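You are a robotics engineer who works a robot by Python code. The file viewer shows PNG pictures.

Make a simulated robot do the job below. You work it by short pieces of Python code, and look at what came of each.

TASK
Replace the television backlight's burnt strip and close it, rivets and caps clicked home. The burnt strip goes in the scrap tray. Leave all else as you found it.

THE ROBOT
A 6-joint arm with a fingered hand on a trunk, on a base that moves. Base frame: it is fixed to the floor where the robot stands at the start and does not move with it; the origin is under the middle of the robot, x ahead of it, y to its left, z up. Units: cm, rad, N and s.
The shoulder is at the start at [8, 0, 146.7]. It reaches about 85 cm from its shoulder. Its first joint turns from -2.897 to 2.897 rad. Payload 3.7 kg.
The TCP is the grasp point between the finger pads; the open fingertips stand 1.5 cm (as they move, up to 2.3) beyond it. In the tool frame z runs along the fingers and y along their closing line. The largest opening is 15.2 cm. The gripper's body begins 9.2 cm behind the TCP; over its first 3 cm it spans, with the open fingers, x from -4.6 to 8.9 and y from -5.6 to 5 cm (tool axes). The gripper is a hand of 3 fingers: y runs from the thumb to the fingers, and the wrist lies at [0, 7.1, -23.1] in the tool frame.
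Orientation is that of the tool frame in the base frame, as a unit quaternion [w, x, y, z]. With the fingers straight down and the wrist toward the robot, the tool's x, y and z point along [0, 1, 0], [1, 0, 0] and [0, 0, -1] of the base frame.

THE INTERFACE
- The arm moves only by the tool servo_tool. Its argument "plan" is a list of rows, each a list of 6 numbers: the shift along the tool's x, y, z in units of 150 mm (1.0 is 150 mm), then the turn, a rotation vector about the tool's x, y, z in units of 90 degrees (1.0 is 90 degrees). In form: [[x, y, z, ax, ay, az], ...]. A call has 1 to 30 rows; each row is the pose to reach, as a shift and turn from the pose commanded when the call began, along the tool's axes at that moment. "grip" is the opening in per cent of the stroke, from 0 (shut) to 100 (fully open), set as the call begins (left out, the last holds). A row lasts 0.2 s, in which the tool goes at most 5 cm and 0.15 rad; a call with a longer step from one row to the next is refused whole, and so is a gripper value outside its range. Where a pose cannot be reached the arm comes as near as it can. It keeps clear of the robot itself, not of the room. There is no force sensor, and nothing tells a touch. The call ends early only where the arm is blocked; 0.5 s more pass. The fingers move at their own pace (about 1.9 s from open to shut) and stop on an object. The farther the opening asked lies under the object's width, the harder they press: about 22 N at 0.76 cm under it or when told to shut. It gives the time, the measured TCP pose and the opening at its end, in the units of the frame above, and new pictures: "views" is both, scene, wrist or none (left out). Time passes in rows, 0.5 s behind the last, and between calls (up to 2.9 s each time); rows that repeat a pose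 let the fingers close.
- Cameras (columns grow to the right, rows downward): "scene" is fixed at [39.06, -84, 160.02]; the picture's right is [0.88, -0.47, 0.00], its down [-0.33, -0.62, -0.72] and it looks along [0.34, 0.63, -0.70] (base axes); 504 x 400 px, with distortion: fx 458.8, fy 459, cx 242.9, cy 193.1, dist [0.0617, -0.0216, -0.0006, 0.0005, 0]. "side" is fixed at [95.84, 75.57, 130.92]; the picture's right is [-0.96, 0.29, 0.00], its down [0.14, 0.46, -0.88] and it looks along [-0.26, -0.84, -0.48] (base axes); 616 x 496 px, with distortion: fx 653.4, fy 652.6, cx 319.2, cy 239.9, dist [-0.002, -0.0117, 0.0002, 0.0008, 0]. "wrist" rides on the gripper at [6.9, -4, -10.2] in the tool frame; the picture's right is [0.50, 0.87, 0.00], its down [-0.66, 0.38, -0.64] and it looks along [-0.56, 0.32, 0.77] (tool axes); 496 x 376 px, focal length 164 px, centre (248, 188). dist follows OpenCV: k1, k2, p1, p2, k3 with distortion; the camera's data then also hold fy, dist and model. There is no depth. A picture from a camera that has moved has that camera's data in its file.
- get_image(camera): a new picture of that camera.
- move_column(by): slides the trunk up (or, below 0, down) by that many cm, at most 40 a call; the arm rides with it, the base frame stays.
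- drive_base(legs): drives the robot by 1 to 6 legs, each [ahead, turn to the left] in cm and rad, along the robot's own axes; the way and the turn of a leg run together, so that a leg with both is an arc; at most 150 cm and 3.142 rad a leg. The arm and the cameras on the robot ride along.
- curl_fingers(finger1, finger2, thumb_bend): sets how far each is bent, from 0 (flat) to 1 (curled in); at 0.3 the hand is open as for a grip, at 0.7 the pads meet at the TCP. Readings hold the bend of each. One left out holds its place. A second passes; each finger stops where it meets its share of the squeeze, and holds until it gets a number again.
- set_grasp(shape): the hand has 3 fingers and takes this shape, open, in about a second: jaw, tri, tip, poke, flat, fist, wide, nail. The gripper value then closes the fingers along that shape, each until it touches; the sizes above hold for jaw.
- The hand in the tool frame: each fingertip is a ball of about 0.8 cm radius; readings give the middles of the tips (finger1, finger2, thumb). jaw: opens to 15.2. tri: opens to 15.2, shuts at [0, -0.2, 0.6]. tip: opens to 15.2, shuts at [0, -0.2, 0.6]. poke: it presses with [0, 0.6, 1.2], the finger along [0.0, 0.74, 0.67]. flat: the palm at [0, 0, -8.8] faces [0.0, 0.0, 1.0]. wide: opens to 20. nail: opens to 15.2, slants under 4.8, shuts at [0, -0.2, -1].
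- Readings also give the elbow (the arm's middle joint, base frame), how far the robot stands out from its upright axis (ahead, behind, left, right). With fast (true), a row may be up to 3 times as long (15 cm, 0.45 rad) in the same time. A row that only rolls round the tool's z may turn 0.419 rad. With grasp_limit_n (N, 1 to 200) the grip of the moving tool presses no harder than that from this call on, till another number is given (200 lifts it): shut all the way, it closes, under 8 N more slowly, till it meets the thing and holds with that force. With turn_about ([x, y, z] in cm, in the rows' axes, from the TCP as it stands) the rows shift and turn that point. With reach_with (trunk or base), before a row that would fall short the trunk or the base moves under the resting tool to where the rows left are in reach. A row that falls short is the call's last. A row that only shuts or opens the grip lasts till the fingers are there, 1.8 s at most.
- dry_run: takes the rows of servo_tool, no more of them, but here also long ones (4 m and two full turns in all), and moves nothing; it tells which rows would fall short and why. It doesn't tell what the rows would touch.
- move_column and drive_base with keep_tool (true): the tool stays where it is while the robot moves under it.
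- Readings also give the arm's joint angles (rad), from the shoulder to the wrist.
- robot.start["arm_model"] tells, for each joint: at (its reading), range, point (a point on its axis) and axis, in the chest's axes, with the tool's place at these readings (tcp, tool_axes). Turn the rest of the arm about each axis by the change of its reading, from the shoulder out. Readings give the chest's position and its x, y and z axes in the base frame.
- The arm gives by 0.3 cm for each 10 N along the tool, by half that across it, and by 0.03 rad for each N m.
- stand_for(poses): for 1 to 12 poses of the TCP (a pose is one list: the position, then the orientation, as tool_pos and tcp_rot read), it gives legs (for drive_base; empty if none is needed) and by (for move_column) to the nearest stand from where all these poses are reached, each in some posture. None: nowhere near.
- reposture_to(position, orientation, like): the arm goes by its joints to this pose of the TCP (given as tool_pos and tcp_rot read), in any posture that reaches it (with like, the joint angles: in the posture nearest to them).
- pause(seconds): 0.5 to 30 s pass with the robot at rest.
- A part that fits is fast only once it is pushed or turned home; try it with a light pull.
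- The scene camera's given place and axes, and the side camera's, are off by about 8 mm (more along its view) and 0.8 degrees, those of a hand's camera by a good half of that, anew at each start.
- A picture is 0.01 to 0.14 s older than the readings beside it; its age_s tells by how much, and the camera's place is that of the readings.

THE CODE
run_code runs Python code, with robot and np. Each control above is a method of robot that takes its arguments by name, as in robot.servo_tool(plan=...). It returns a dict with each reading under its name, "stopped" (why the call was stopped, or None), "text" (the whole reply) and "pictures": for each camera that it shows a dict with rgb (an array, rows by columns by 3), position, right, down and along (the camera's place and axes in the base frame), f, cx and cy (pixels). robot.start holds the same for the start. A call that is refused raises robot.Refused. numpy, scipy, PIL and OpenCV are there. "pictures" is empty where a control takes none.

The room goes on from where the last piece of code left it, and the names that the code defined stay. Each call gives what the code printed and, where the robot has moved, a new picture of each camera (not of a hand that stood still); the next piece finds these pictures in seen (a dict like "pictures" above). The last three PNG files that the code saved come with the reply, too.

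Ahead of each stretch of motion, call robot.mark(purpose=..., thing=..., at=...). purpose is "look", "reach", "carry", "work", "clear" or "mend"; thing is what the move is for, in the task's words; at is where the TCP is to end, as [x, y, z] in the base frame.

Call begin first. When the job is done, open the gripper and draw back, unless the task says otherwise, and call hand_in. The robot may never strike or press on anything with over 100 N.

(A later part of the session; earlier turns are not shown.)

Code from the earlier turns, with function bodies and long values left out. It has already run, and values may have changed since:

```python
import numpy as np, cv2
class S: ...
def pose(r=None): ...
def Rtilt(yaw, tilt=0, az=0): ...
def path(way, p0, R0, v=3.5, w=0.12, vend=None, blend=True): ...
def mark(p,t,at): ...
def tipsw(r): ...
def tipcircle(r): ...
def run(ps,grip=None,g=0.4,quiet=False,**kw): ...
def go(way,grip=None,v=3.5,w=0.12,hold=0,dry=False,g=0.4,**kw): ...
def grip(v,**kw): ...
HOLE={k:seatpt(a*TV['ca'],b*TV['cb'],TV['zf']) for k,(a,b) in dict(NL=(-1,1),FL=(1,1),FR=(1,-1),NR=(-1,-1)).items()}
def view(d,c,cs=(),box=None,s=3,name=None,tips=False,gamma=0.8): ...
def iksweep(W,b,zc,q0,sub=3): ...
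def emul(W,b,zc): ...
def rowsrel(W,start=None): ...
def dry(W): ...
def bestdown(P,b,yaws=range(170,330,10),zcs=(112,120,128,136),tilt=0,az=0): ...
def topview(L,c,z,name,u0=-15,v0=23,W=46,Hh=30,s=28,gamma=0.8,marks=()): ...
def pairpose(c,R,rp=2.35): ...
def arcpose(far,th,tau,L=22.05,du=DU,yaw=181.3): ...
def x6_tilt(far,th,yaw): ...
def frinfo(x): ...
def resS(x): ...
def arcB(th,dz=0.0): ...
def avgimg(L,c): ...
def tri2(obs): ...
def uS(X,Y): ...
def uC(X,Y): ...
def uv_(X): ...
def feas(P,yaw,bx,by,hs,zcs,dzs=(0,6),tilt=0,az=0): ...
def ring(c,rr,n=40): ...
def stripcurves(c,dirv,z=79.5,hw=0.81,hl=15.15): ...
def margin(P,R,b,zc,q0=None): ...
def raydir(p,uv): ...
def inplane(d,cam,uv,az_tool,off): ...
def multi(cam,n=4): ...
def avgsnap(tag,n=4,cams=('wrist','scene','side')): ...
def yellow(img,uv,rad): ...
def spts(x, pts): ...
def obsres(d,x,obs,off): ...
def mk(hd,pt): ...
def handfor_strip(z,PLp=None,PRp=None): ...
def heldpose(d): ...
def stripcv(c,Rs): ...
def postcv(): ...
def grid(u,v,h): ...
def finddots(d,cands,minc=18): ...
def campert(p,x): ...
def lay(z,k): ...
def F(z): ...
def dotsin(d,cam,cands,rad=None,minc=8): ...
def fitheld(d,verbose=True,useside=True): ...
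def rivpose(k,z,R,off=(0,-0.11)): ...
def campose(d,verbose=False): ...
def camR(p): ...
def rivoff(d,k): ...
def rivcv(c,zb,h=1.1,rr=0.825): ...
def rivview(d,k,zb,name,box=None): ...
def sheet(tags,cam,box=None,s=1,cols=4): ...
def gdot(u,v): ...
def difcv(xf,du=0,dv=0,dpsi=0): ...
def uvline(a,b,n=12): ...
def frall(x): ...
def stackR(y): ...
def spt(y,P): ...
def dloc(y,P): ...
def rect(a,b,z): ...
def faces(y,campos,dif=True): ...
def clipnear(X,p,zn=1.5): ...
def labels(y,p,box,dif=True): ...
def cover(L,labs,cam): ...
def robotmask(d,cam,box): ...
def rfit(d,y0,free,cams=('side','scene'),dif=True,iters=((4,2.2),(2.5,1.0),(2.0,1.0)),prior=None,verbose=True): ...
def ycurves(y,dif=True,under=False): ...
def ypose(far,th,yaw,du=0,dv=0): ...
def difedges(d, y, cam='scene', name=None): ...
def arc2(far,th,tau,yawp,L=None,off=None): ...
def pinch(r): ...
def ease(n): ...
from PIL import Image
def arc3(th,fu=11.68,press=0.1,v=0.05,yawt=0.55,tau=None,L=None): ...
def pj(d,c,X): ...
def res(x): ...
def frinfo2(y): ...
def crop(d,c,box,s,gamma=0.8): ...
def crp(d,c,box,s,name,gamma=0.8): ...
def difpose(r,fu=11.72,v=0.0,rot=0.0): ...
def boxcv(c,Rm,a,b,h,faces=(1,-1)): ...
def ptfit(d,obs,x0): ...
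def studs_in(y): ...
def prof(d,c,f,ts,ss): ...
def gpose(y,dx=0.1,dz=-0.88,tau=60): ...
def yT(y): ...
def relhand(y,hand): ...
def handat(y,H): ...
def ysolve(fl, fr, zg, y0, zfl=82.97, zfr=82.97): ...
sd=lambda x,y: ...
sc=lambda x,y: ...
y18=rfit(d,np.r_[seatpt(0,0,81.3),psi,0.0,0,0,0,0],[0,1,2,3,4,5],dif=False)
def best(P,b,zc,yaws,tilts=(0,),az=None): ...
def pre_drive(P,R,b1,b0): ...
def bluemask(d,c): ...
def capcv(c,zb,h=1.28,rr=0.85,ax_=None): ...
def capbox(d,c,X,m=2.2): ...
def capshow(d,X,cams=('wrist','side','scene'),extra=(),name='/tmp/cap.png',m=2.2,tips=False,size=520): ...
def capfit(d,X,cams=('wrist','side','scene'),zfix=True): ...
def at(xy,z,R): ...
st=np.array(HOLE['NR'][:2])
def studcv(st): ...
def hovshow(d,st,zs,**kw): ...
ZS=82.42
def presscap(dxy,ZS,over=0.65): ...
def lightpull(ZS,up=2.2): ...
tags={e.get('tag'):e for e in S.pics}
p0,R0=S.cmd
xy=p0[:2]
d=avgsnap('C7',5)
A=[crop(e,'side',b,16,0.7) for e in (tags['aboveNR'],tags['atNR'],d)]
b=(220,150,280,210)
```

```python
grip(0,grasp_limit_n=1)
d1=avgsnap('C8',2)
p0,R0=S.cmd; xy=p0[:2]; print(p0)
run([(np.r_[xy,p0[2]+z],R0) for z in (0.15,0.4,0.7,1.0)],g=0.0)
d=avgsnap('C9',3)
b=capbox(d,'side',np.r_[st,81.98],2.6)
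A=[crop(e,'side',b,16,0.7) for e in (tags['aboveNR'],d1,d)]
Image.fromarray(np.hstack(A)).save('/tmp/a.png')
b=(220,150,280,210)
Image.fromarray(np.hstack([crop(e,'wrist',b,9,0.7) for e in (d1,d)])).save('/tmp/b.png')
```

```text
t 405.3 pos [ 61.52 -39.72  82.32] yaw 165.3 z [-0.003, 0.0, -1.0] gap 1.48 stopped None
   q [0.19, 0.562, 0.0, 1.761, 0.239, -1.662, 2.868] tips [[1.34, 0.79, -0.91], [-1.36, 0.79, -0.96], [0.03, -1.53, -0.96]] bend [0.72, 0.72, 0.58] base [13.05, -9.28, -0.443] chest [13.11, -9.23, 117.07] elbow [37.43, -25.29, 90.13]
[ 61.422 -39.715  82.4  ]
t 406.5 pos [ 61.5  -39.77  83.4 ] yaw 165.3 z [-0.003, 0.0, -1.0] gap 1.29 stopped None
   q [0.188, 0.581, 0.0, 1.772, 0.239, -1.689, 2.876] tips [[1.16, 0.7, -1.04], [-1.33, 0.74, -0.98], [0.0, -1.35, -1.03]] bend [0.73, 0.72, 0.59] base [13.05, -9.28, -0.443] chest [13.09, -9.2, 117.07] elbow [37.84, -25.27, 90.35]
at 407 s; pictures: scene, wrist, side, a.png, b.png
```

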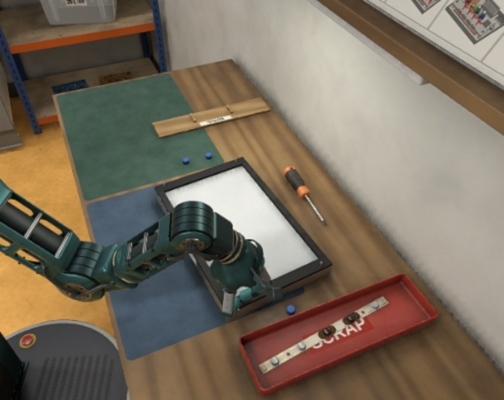

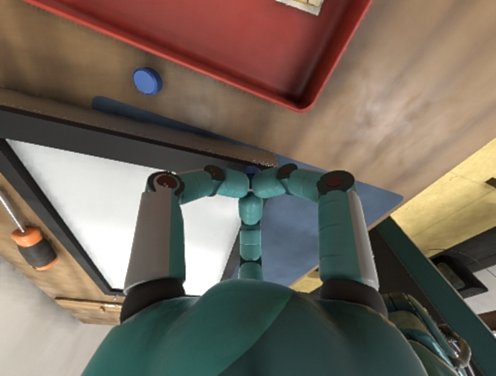

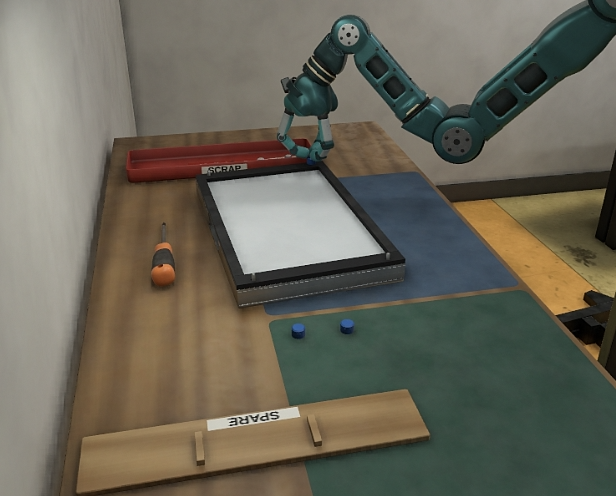

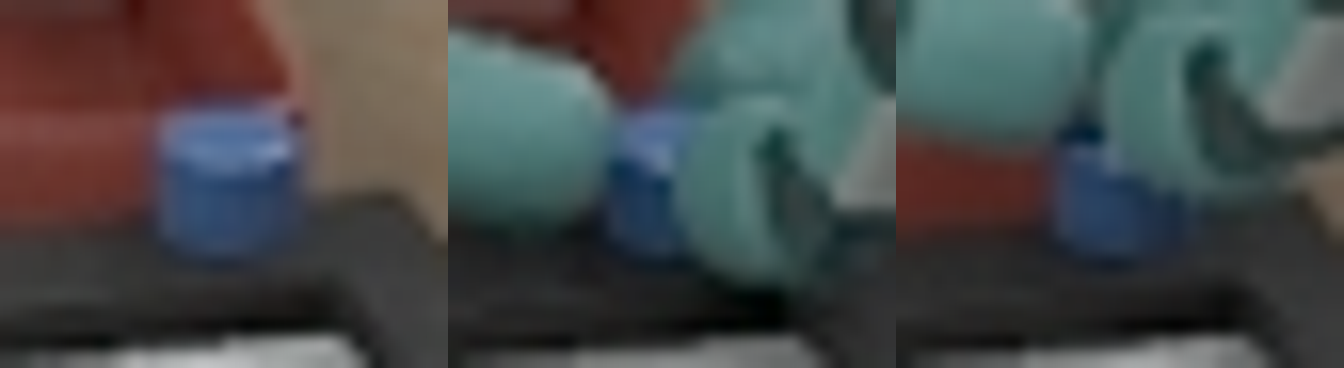

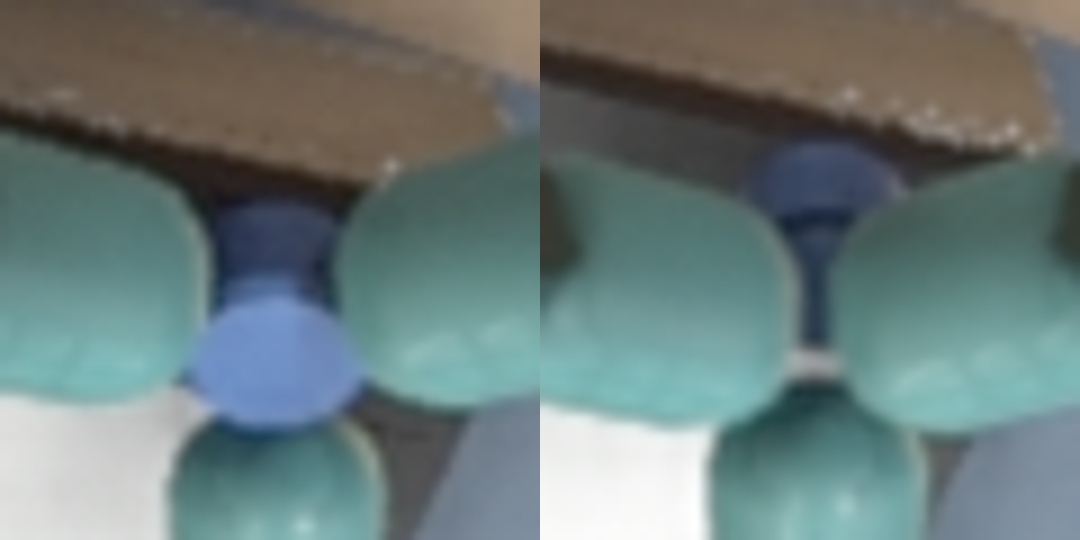

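```python
dC7=tags2=None
tags={e.get('tag'):e for e in S.pics}
e=tags['C7']; P,R=pose(e['r'])
# grid in the thumb's plane
cs=[]
for rr in range(0,9):
    cs.append(np.array([P+R@np.array([0,-rr,-z]) for z in np.linspace(-0.5,9,10)]))
for z in range(0,9):
    cs.append(np.array([P+R@np.array([0,-rr,-z]) for rr in np.linspace(0,8,10)]))
view(e,'side',cs,(265,100,335,175),13,'/tmp/a.png')
X=np.array([71.47,-44.48,78.15])
def traycv(dy=0,z=81.2):
    K=np.array([[58.8,-46.1],[96,-49.0],[95.3,-59.5],[57.9,-56.5],[58.8,-46.1]])+[0,dy]
    return [np.c_[np.linspace(K[i],K[i+1],30),np.full(30,z)] for i in range(4)]
view(d,'wrist',capcv(X,78.15)+traycv(),(0,0,400,200),3,'/tmp/b.png')
view(tags['Z13'],'scene',capcv(X,78.15)+traycv(),(230,265,445,400),5,'/tmp/c.png')
```

```text
at 407 s; pictures: a.png, b.png, c.png
```

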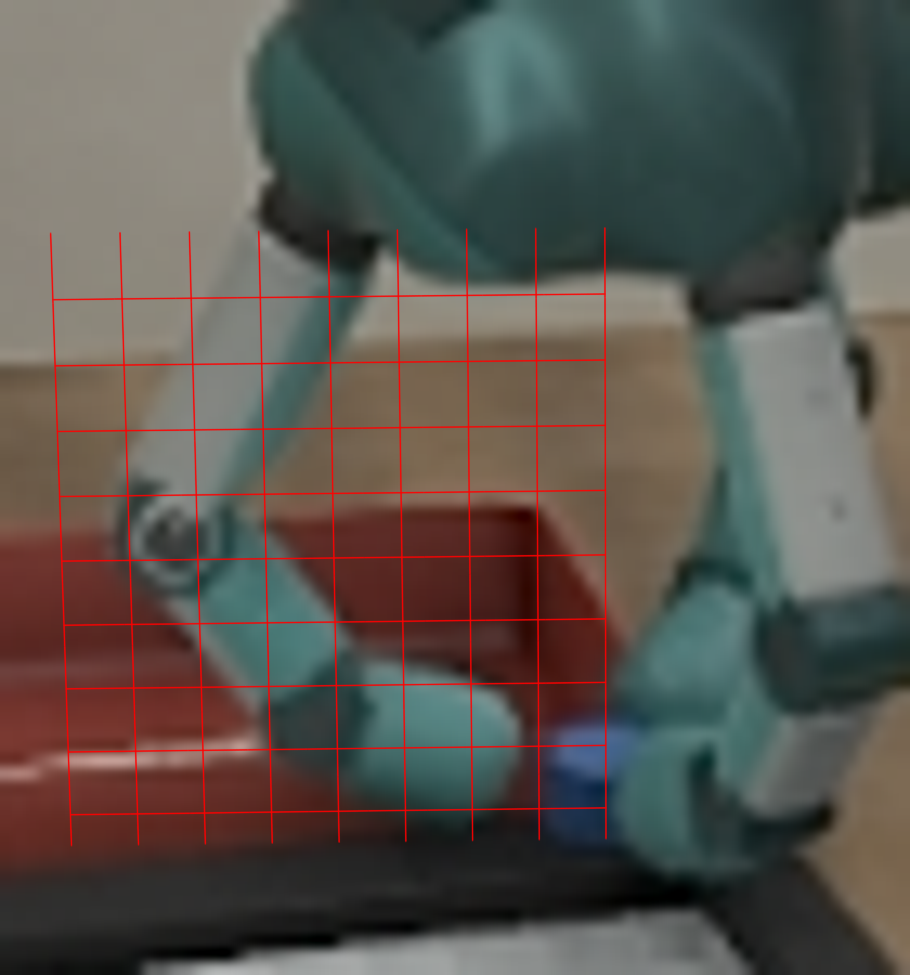

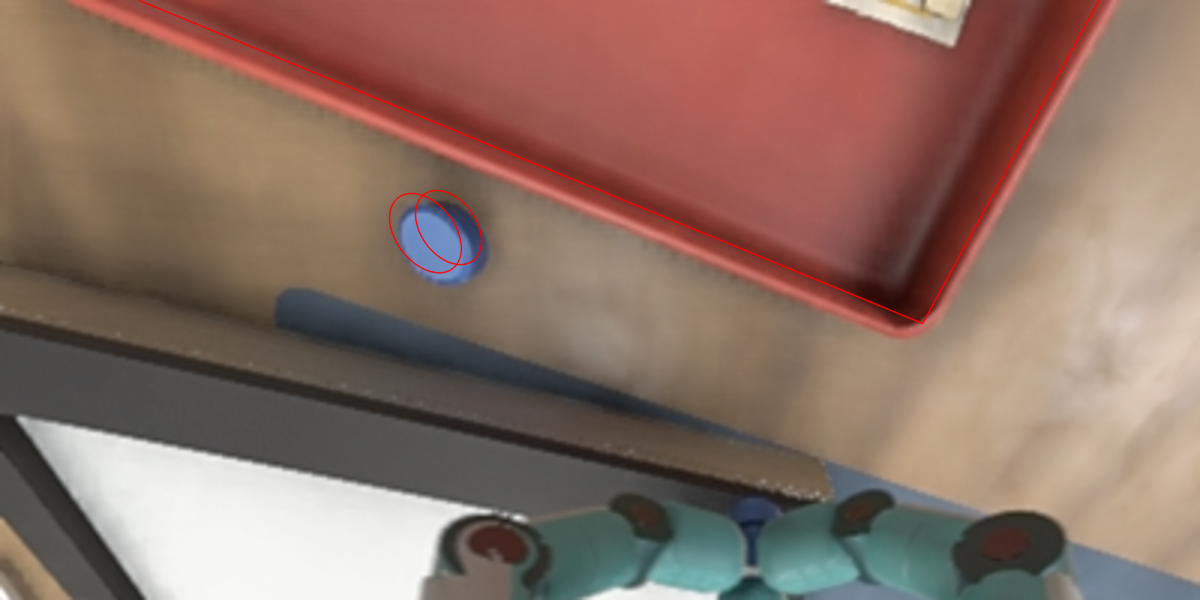

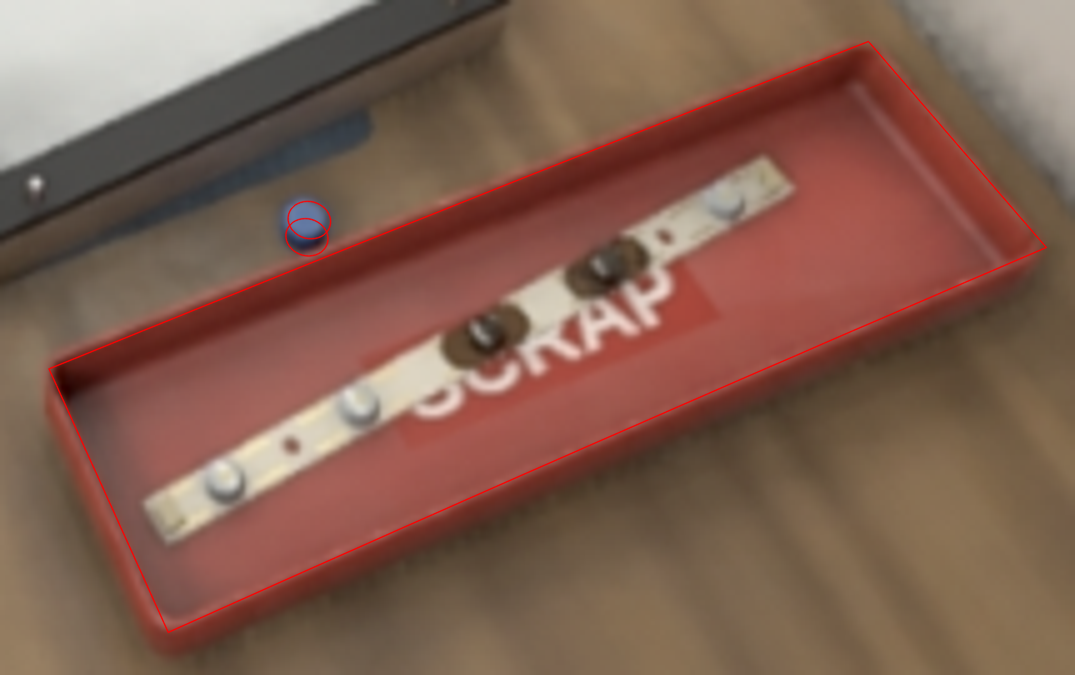

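```python
b=S.r['robot x, y, heading']; zc=S.r['chest position'][2]
Rp=Rtilt(162,3,-30)
RpickFR=Rtilt(210.4,3,20.4)
for k,(P,R_) in {'straddle':((73.6,-48.3,79.7),Rp),'pushend':((73.6,-52.45,79.7),Rp),'up':((73.4,-52.0,82.6),Rp),'mid':((72.3,-48,82.9),Rtilt(186,3,-5)),'above':((71.35,-44.45,82.5),RpickFR),'pick':((71.35,-44.45,78.55),RpickFR),'stud':((81.51,-39.63,81.4),Rtilt(165,3,-25)),'stud+':((81.51,-39.63,84.2),Rtilt(165,3,-25))}.items():
    q,e,m=margin(np.array(P),R_,b,zc); print(k,np.round(q,2),'e %.2f m %.2f'%(e,m))
p0,R0=S.cmd
way=[(p0+[0,0,1.3],R0),(np.array([68,-45,85.0]),Rtilt(163,1.5,-30)),(np.array([73.3,-48.2,83.3]),Rp),(np.array([73.6,-48.3,82.2]),Rp)]
mark('reach','scrap tray',[73.6,-48.3,79.7])
run([(p0+[0,0,0.6],R0)]+path(p0+[0,0,0.6],R0,way,2.5,0.12) if False else [],g=0) if False else None
go(way,grip=26,v=2.3,g=0.6,grasp_limit_n=15)
d=avgsnap('T0',3)
view(d,'wrist',capcv(X,78.15)+traycv(),(120,80,400,300),4,'/tmp/b.png',tips=True)
view(d,'scene',capcv(X,78.15)+traycv(),(240,265,380,370),7,'/tmp/c.png',tips=True)
```

```text
straddle [ 0.18  0.95  0.    0.84  0.23 -1.07  2.79] e 0.00 m 0.21
pushend [ 0.24  1.14  0.    0.41  0.32 -0.87  2.65] e 0.00 m 0.35
up [ 0.23  1.09  0.    0.66  0.28 -1.04  2.72] e 0.00 m 0.28
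mid [ 0.24  1.    0.    0.86  0.52 -1.31  2.35] e 0.00 m 0.65
above [ 0.24  0.99  0.    0.86  0.69 -1.54  2.01] e 0.00 m 0.47
pick [ 0.24  0.97  0.    0.75  0.7  -1.44  1.93] e 0.00 m 0.57
stud [-0.01  1.13  0.    0.52  0.14 -0.91  2.92] e 0.00 m 0.08
stud+ [-0.01  1.13  0.    0.63  0.13 -1.01  2.94] e 0.00 m 0.06
t 409.2 pos [ 73.69 -48.21  82.38] yaw 162.0 z [0.045, -0.021, -0.999] gap 3.83 stopped None
   q [0.183, 0.972, 0.0, 0.892, 0.227, -1.152, 2.81] tips [[2.41, 1.44, -1.1], [-2.45, 1.42, -1.02], [0.02, -2.82, -1.02]] bend [0.65, 0.65, 0.51] base [13.05, -9.28, -0.443] chest [13.09, -9.2, 117.07] elbow [44.67, -30.59, 101.02]
at 409 s; pictures: scene, wrist, side, b.png, c.png
```

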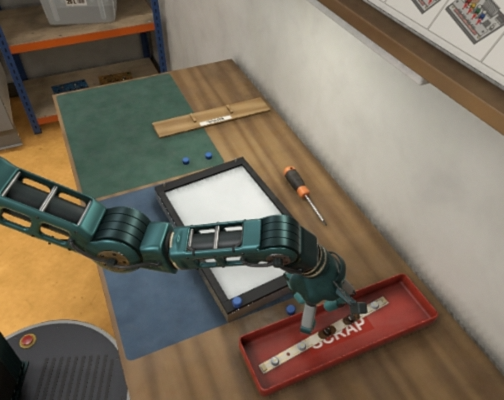

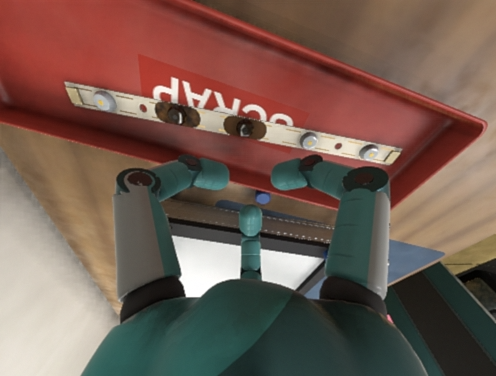

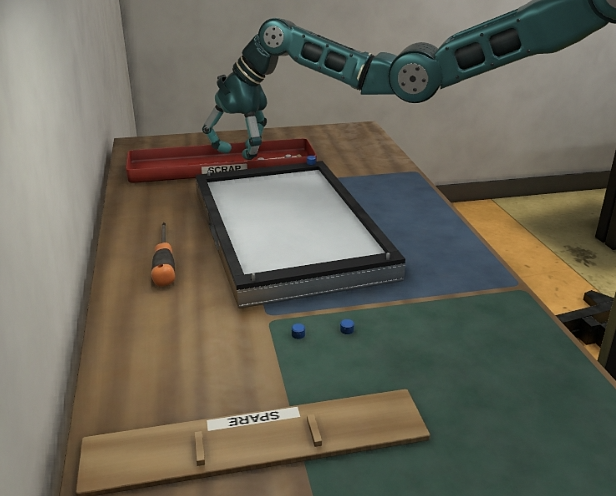

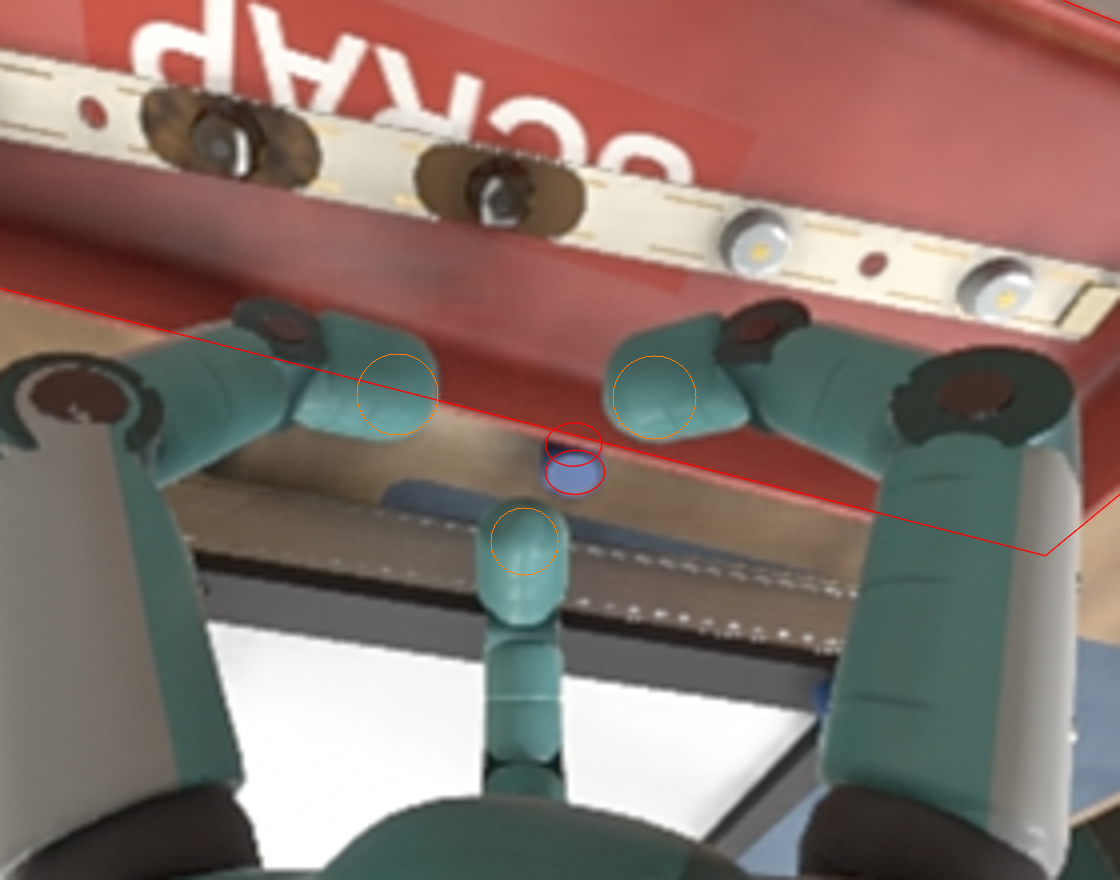

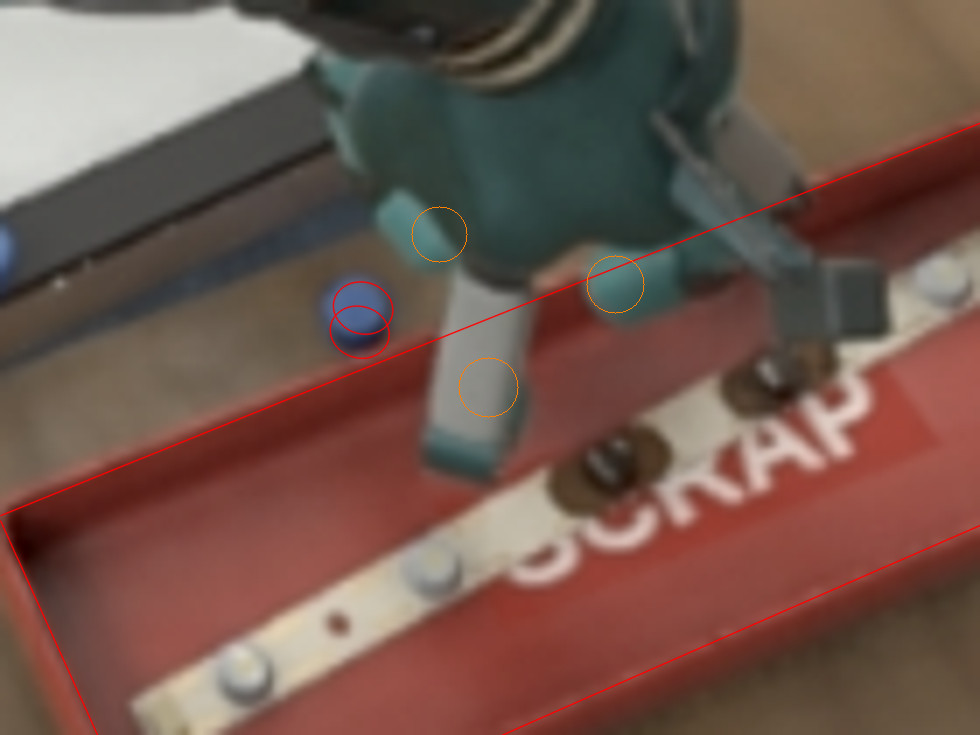

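```python
mark('work','scrap tray',[73.6,-52.45,79.75])
go([(np.array([73.6,-48.3,80.3]),Rp),(np.array([73.6,-48.45,79.75]),Rp),(np.array([73.6,-49.3,79.75]),Rp),(np.array([73.55,-52.5,79.75]),Rp)],v=1.0,g=0.5)
d=avgsnap('T1',3)
view(d,'wrist',capcv(X,78.15)+traycv(-3.7),(60,80,440,300),3,'/tmp/b.png',tips=True)
view(d,'scene',capcv(X,78.15)+traycv(-3.7),(230,255,460,400),5,'/tmp/c.png',tips=True)
```

```text
t 411.4 pos [ 73.6  -52.49  79.66] yaw 162.1 z [0.045, -0.031, -0.998] gap 3.83 stopped None
   q [0.239, 1.129, 0.0, 0.445, 0.312, -0.878, 2.653] tips [[2.41, 1.44, -1.1], [-2.45, 1.42, -1.02], [0.02, -2.82, -1.02]] bend [0.65, 0.64, 0.51] base [13.05, -9.28, -0.443] chest [13.11, -9.19, 117.07] elbow [45.4, -32.79, 105.66]
at 411 s; pictures: scene, wrist, side, b.png, c.png
```

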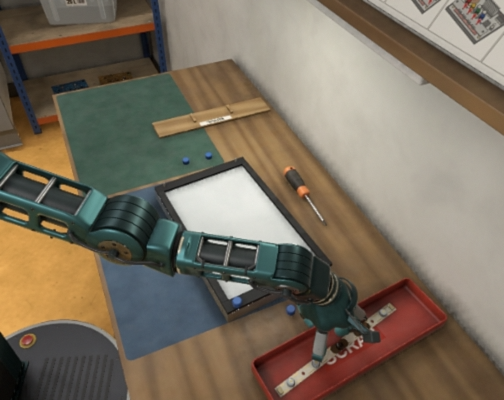

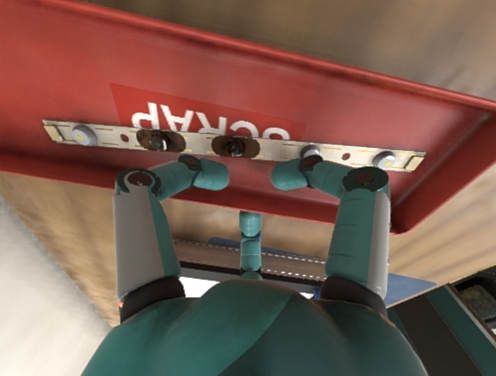

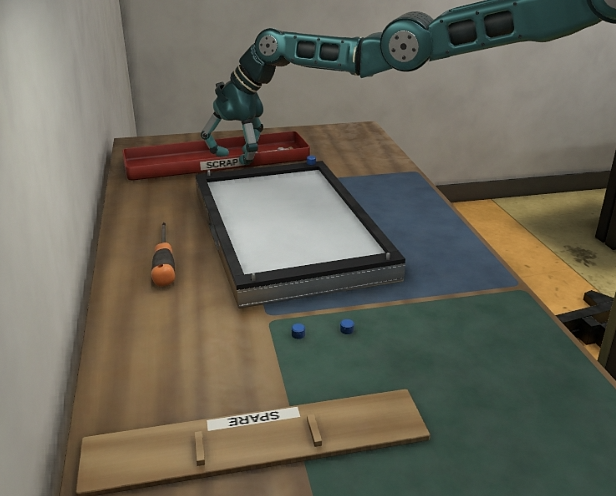

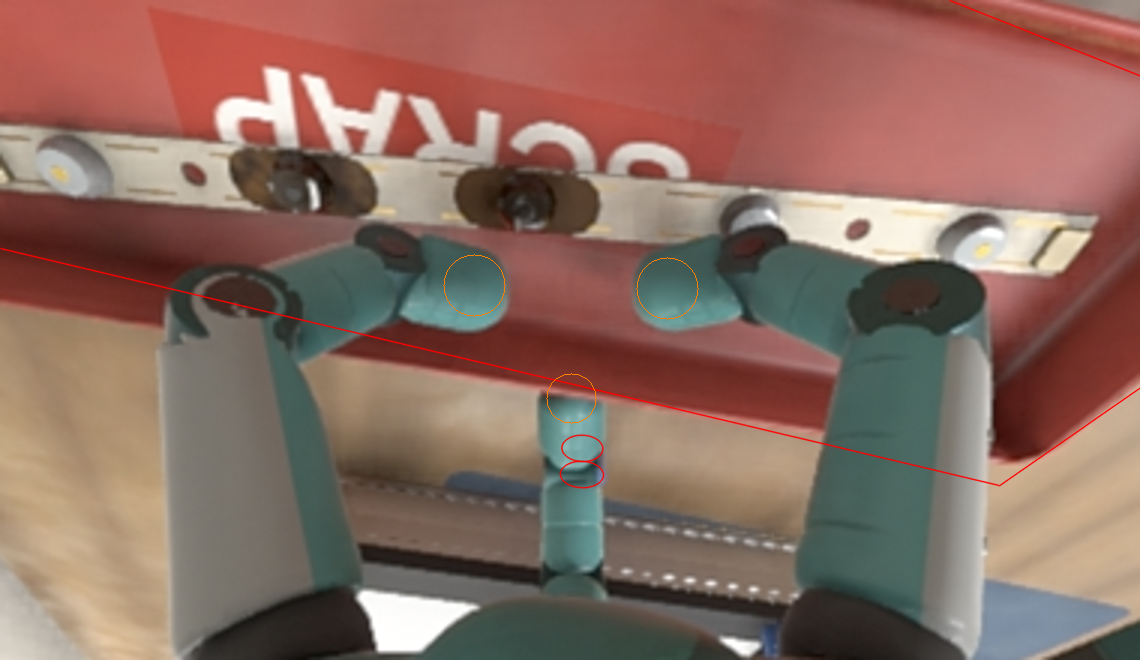

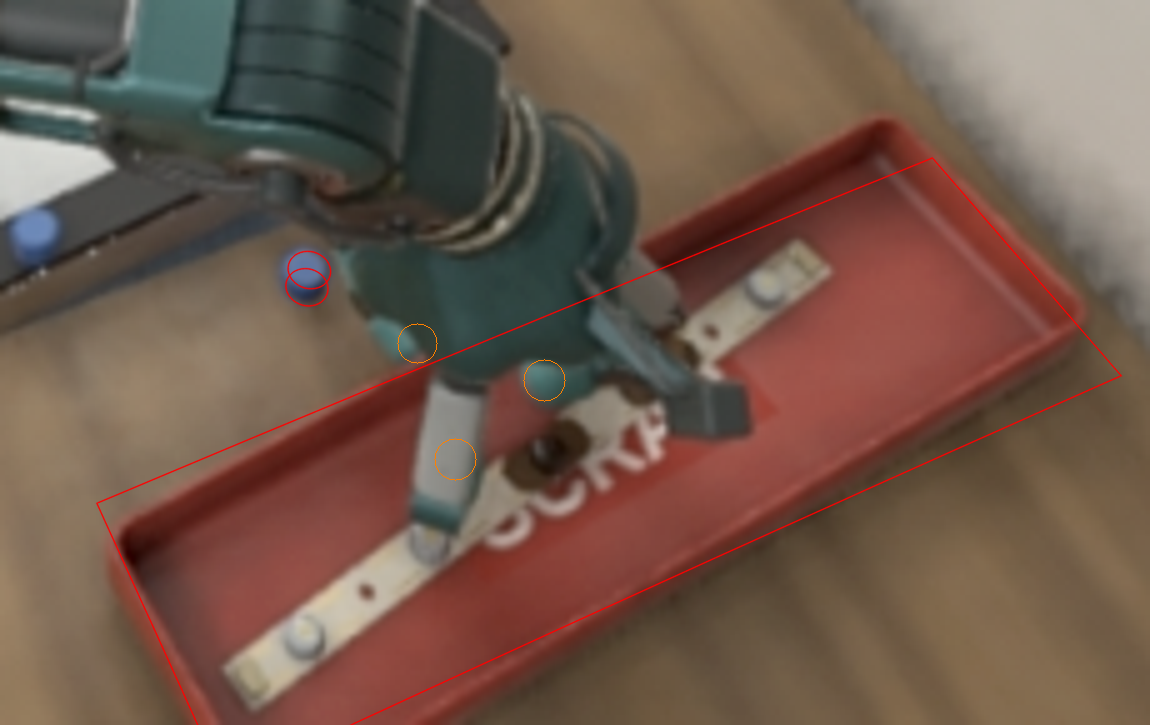

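```python
capF=np.array([71.44,-44.44])
mark('reach','cap',at(capF,78.55,RpickFR)[0])
p0,R0=S.cmd
way=[(p0+[0,0.3,0.6],R0),(p0+[-0.1,0.7,2.7],R0),(np.array([72.3,-47.6,83.0]),Rtilt(190,3,0)),at(capF+[0,-0.1],82.3,RpickFR),at(capF+[0,-0.05],81.0,RpickFR)]
go(way[:2],v=1.6,g=0.4) if False else None
go(way,grip=20,v=1.8,w=0.14,g=0.6)
d=avgsnap('F2',3)
print([np.round(t,2) for t in tipsw(S.r)])
capshow(d,np.r_[capF,78.15],cams=('wrist','scene'),m=5,tips=True,size=700)
```

```text
t 413.6 pos [ 71.37 -44.48  81.14] yaw 210.5 z [0.052, 0.014, -0.999] gap 2.93 stopped None
   q [0.243, 0.976, 0.0, 0.836, 0.693, -1.506, 1.981] tips [[2.04, 1.22, -1.09], [-1.89, 1.11, -1.0], [-0.02, -2.28, -1.02]] bend [0.68, 0.68, 0.54] base [13.05, -9.28, -0.443] chest [13.11, -9.21, 117.07] elbow [43.74, -32.04, 100.92]
[array([ 71.3 , -46.87,  82.19]), array([ 69.4 , -43.43,  82.05]), array([ 73.27, -43.32,  82.28])]
at 414 s; pictures: scene, wrist, side, _t.png, cap.png
```

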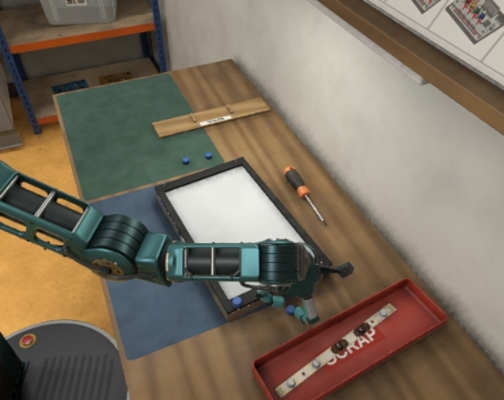

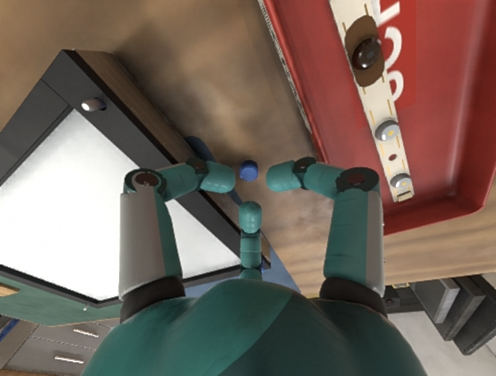

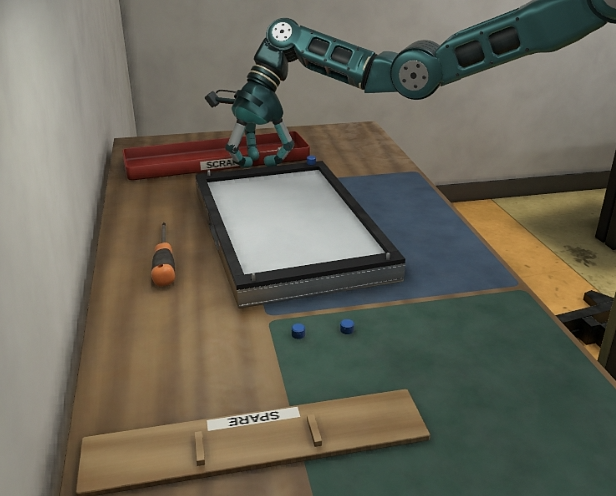

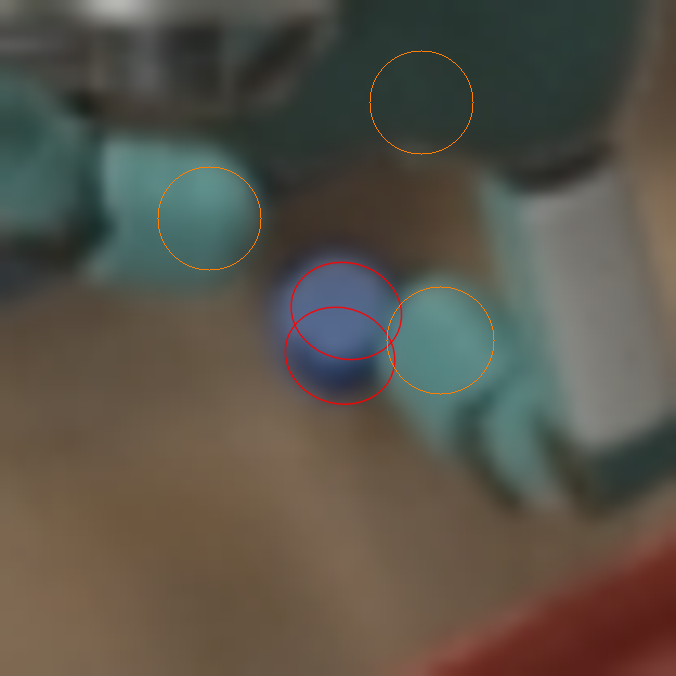

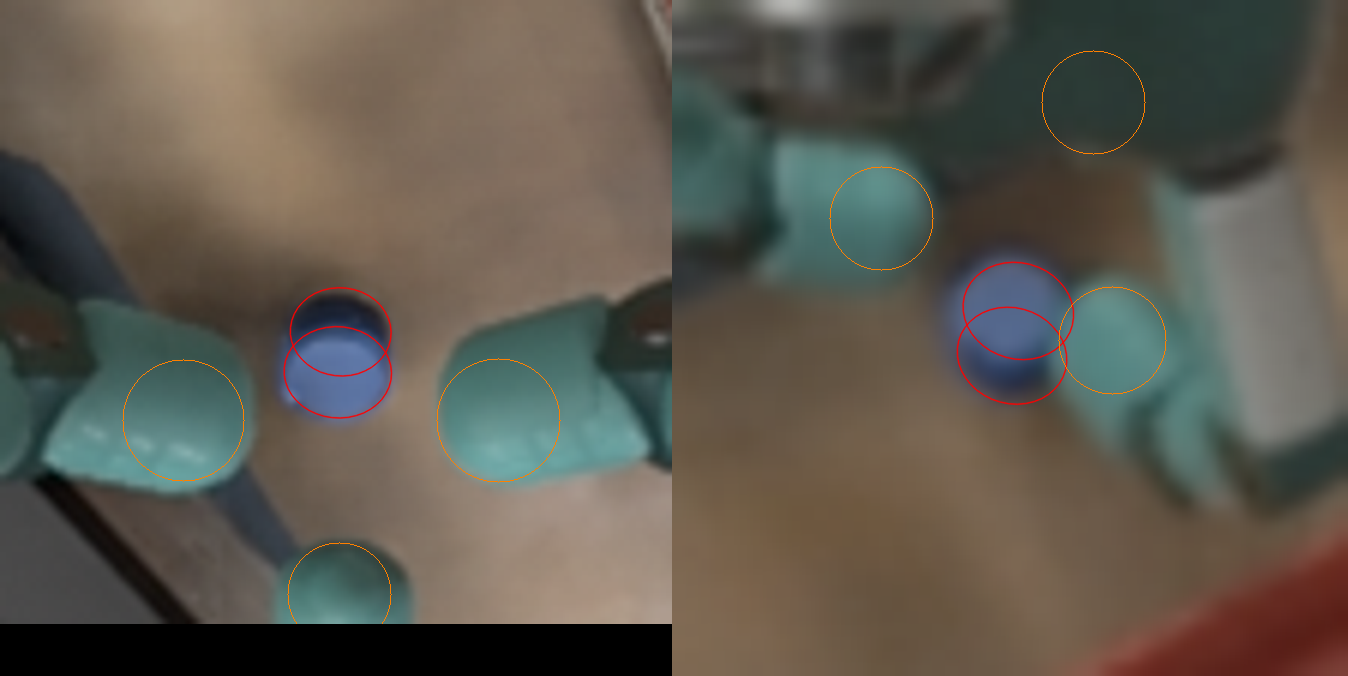

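```python
capF=np.array([71.41,-44.43])
go([at(capF,79.4,RpickFR),at(capF,78.55,RpickFR)],grip=18,v=1.0,g=0.5)
grip(0,grasp_limit_n=15)
d=avgsnap('F3',3)
print(S.cmd[0],tipcircle(S.r))
b=(220,150,280,210)
Image.fromarray(np.hstack([crop(e,'wrist',b,9,0.7) for e in (tags['C1'],d)])).save('/tmp/b.png')
```

```text
t 415.0 pos [ 71.29 -44.59  78.41] yaw 210.0 z [0.047, 0.017, -0.999] gap 2.84 stopped None
   q [0.243, 0.972, 0.0, 0.744, 0.695, -1.433, 1.929] tips [[1.96, 1.14, -0.99], [-1.93, 1.06, -1.03], [-0.04, -2.27, -1.05]] bend [0.69, 0.69, 0.55] base [13.05, -9.28, -0.443] chest [13.1, -9.18, 117.07] elbow [43.63, -31.62, 100.73]
t 416.1 pos [ 71.26 -44.63  78.4 ] yaw 210.0 z [0.045, 0.018, -0.999] gap 1.45 stopped None
   q [0.243, 0.974, 0.0, 0.74, 0.696, -1.433, 1.929] tips [[1.17, 0.65, -1.15], [-1.36, 0.82, -1.05], [-0.02, -1.62, -1.03]] bend [0.73, 0.72, 0.58] base [13.05, -9.28, -0.443] chest [13.1, -9.21, 117.07] elbow [43.63, -31.62, 100.73]
   tip circle: tool [-0.151 -0.104  1.521] world [ 71.226 -44.466  79.479]
[ 71.31  -44.522  78.478] [ 71.226 -44.466  79.479]
at 416 s; pictures: scene, wrist, side, b.png
```

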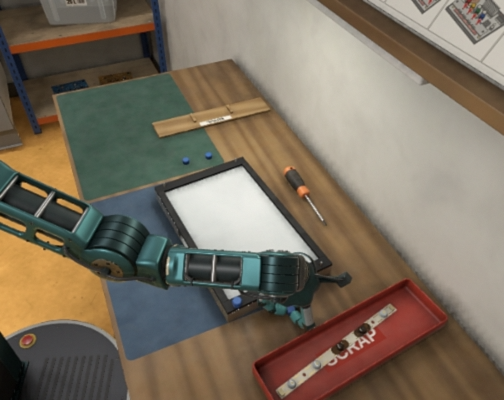

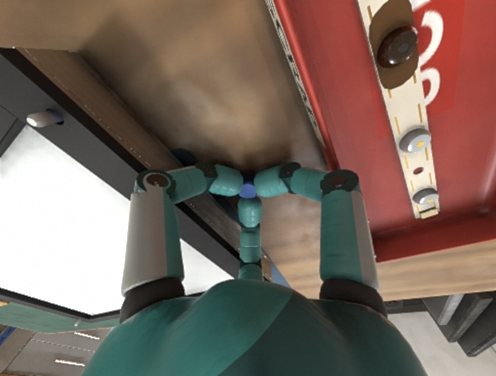

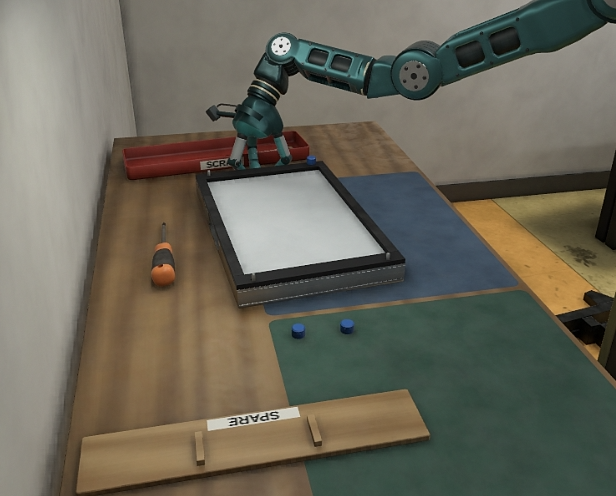

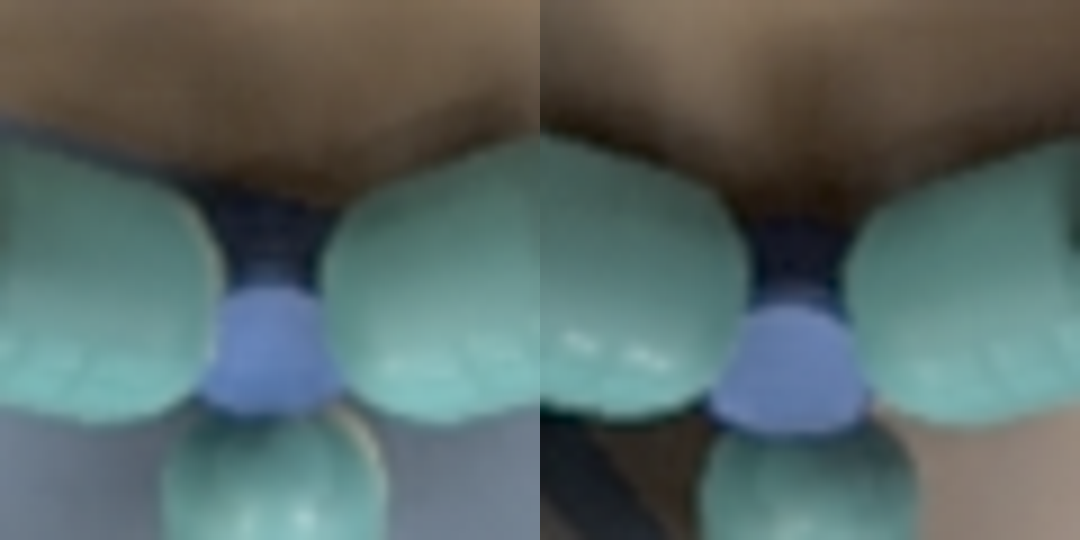

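```python
TC=np.array([-0.14,-0.14,0]); ZS=82.32
st=np.array(HOLE['FR'][:2]); Rs=Rtilt(165.4,3,-24.6)
mark('carry','cap',at(st,ZS,Rs)[0])
p0,R0=S.cmd
way=[(p0+[0,0,1.2],R0),(p0+[0.2,0.1,4.4],R0),(np.array([76.0,-42.2,84.6]),Rtilt(186,3,-4)),at(st+[-0.5,-0.2],ZS+1.9,Rs),at(st,ZS+1.45,Rs)]
go(way,v=2.0,w=0.14,g=0.5)
d=avgsnap('F4',4)
hovshow(d,st,ZS)
```

```text
t 418.6 pos [ 81.14 -39.65  83.56] yaw 165.4 z [0.045, -0.016, -0.999] gap 1.35 stopped None
   q [-0.007, 1.114, 0.0, 0.634, 0.138, -1.012, 2.932] tips [[1.17, 0.65, -1.15], [-1.22, 0.74, -1.02], [0.0, -1.45, -1.12]] bend [0.73, 0.72, 0.58] base [13.05, -9.28, -0.443] chest [13.11, -9.22, 117.07] elbow [49.46, -26.3, 105.35]
cap centre [ 81.311 -39.55   83.23 ] stud [ 81.513 -39.633] err [-0.202  0.084]
at 419 s; pictures: scene, wrist, side, _t.png, cap.png
```

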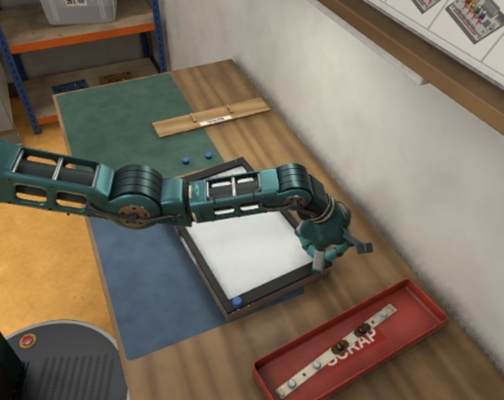

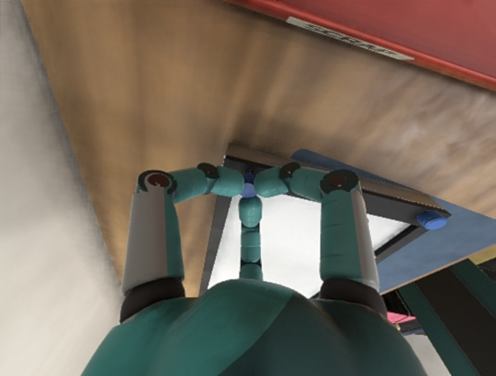

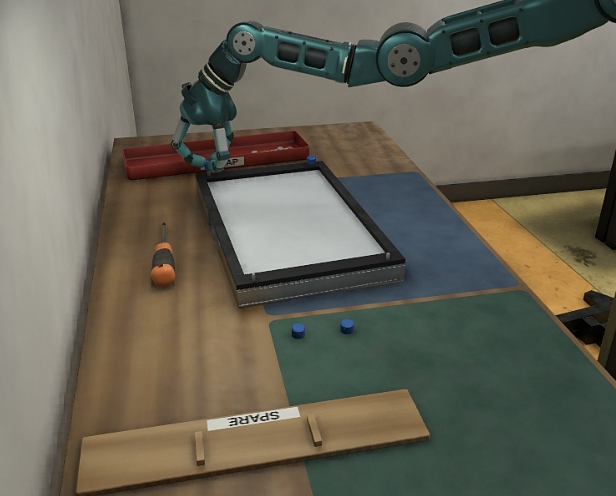

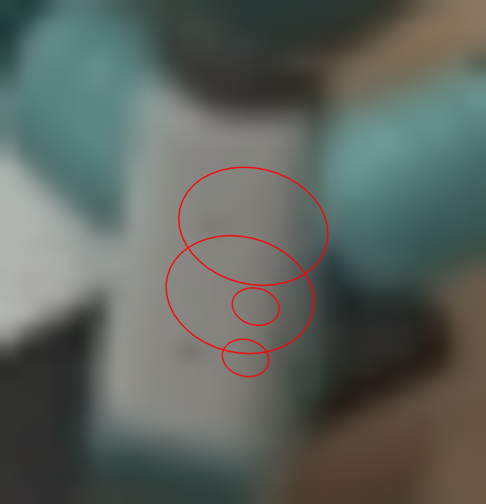

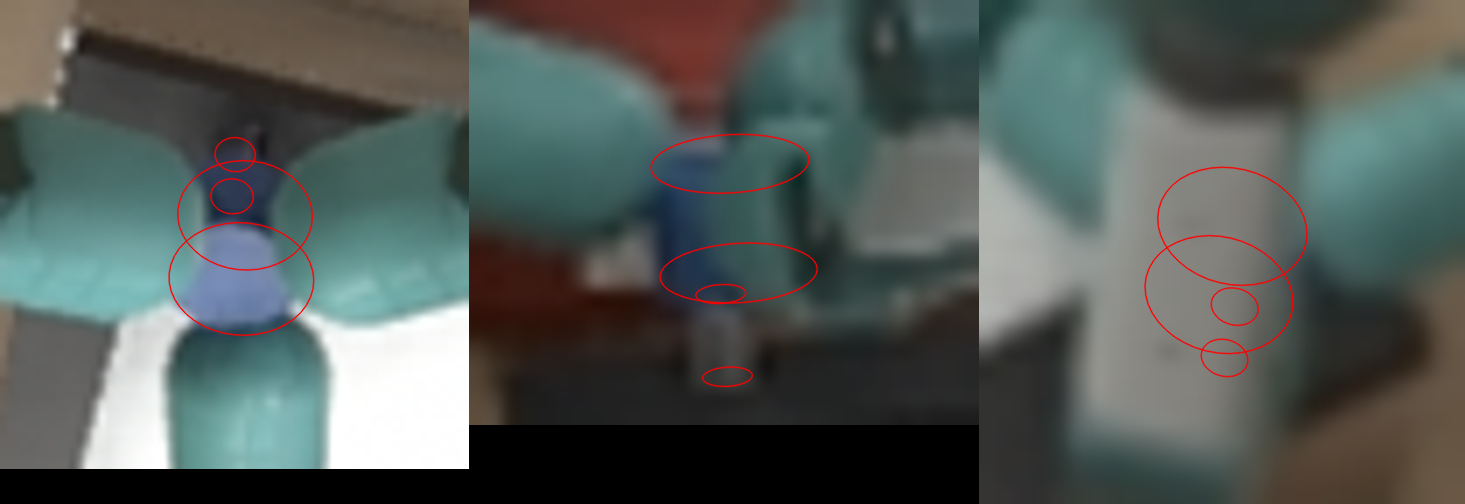

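```python
tags={e.get('tag'):e for e in S.pics}
fc=ycurves(y18,dif=False)
b=(215,135,285,205)
view(tags['C2'],'wrist',fc+studcv(np.array(HOLE['NR'][:2])),b,11,'/tmp/_1.png',gamma=0.55)
view(d,'wrist',fc+studcv(st),b,11,'/tmp/_2.png',gamma=0.55)
Image.fromarray(np.hstack([np.array(Image.open('/tmp/_1.png')),np.array(Image.open('/tmp/_2.png'))])).save('/tmp/a.png')
Image.fromarray(np.hstack([crop(tags['C2'],'wrist',b,11,0.5),crop(d,'wrist',b,11,0.5)])).save('/tmp/b.png')
view(d,'wrist',fc+capcv(np.array(HOLE['NR'][:2]),81.98),(190,120,470,320),4,'/tmp/c.png',gamma=0.7)
```

```text
at 419 s; pictures: a.png, b.png, c.png
```

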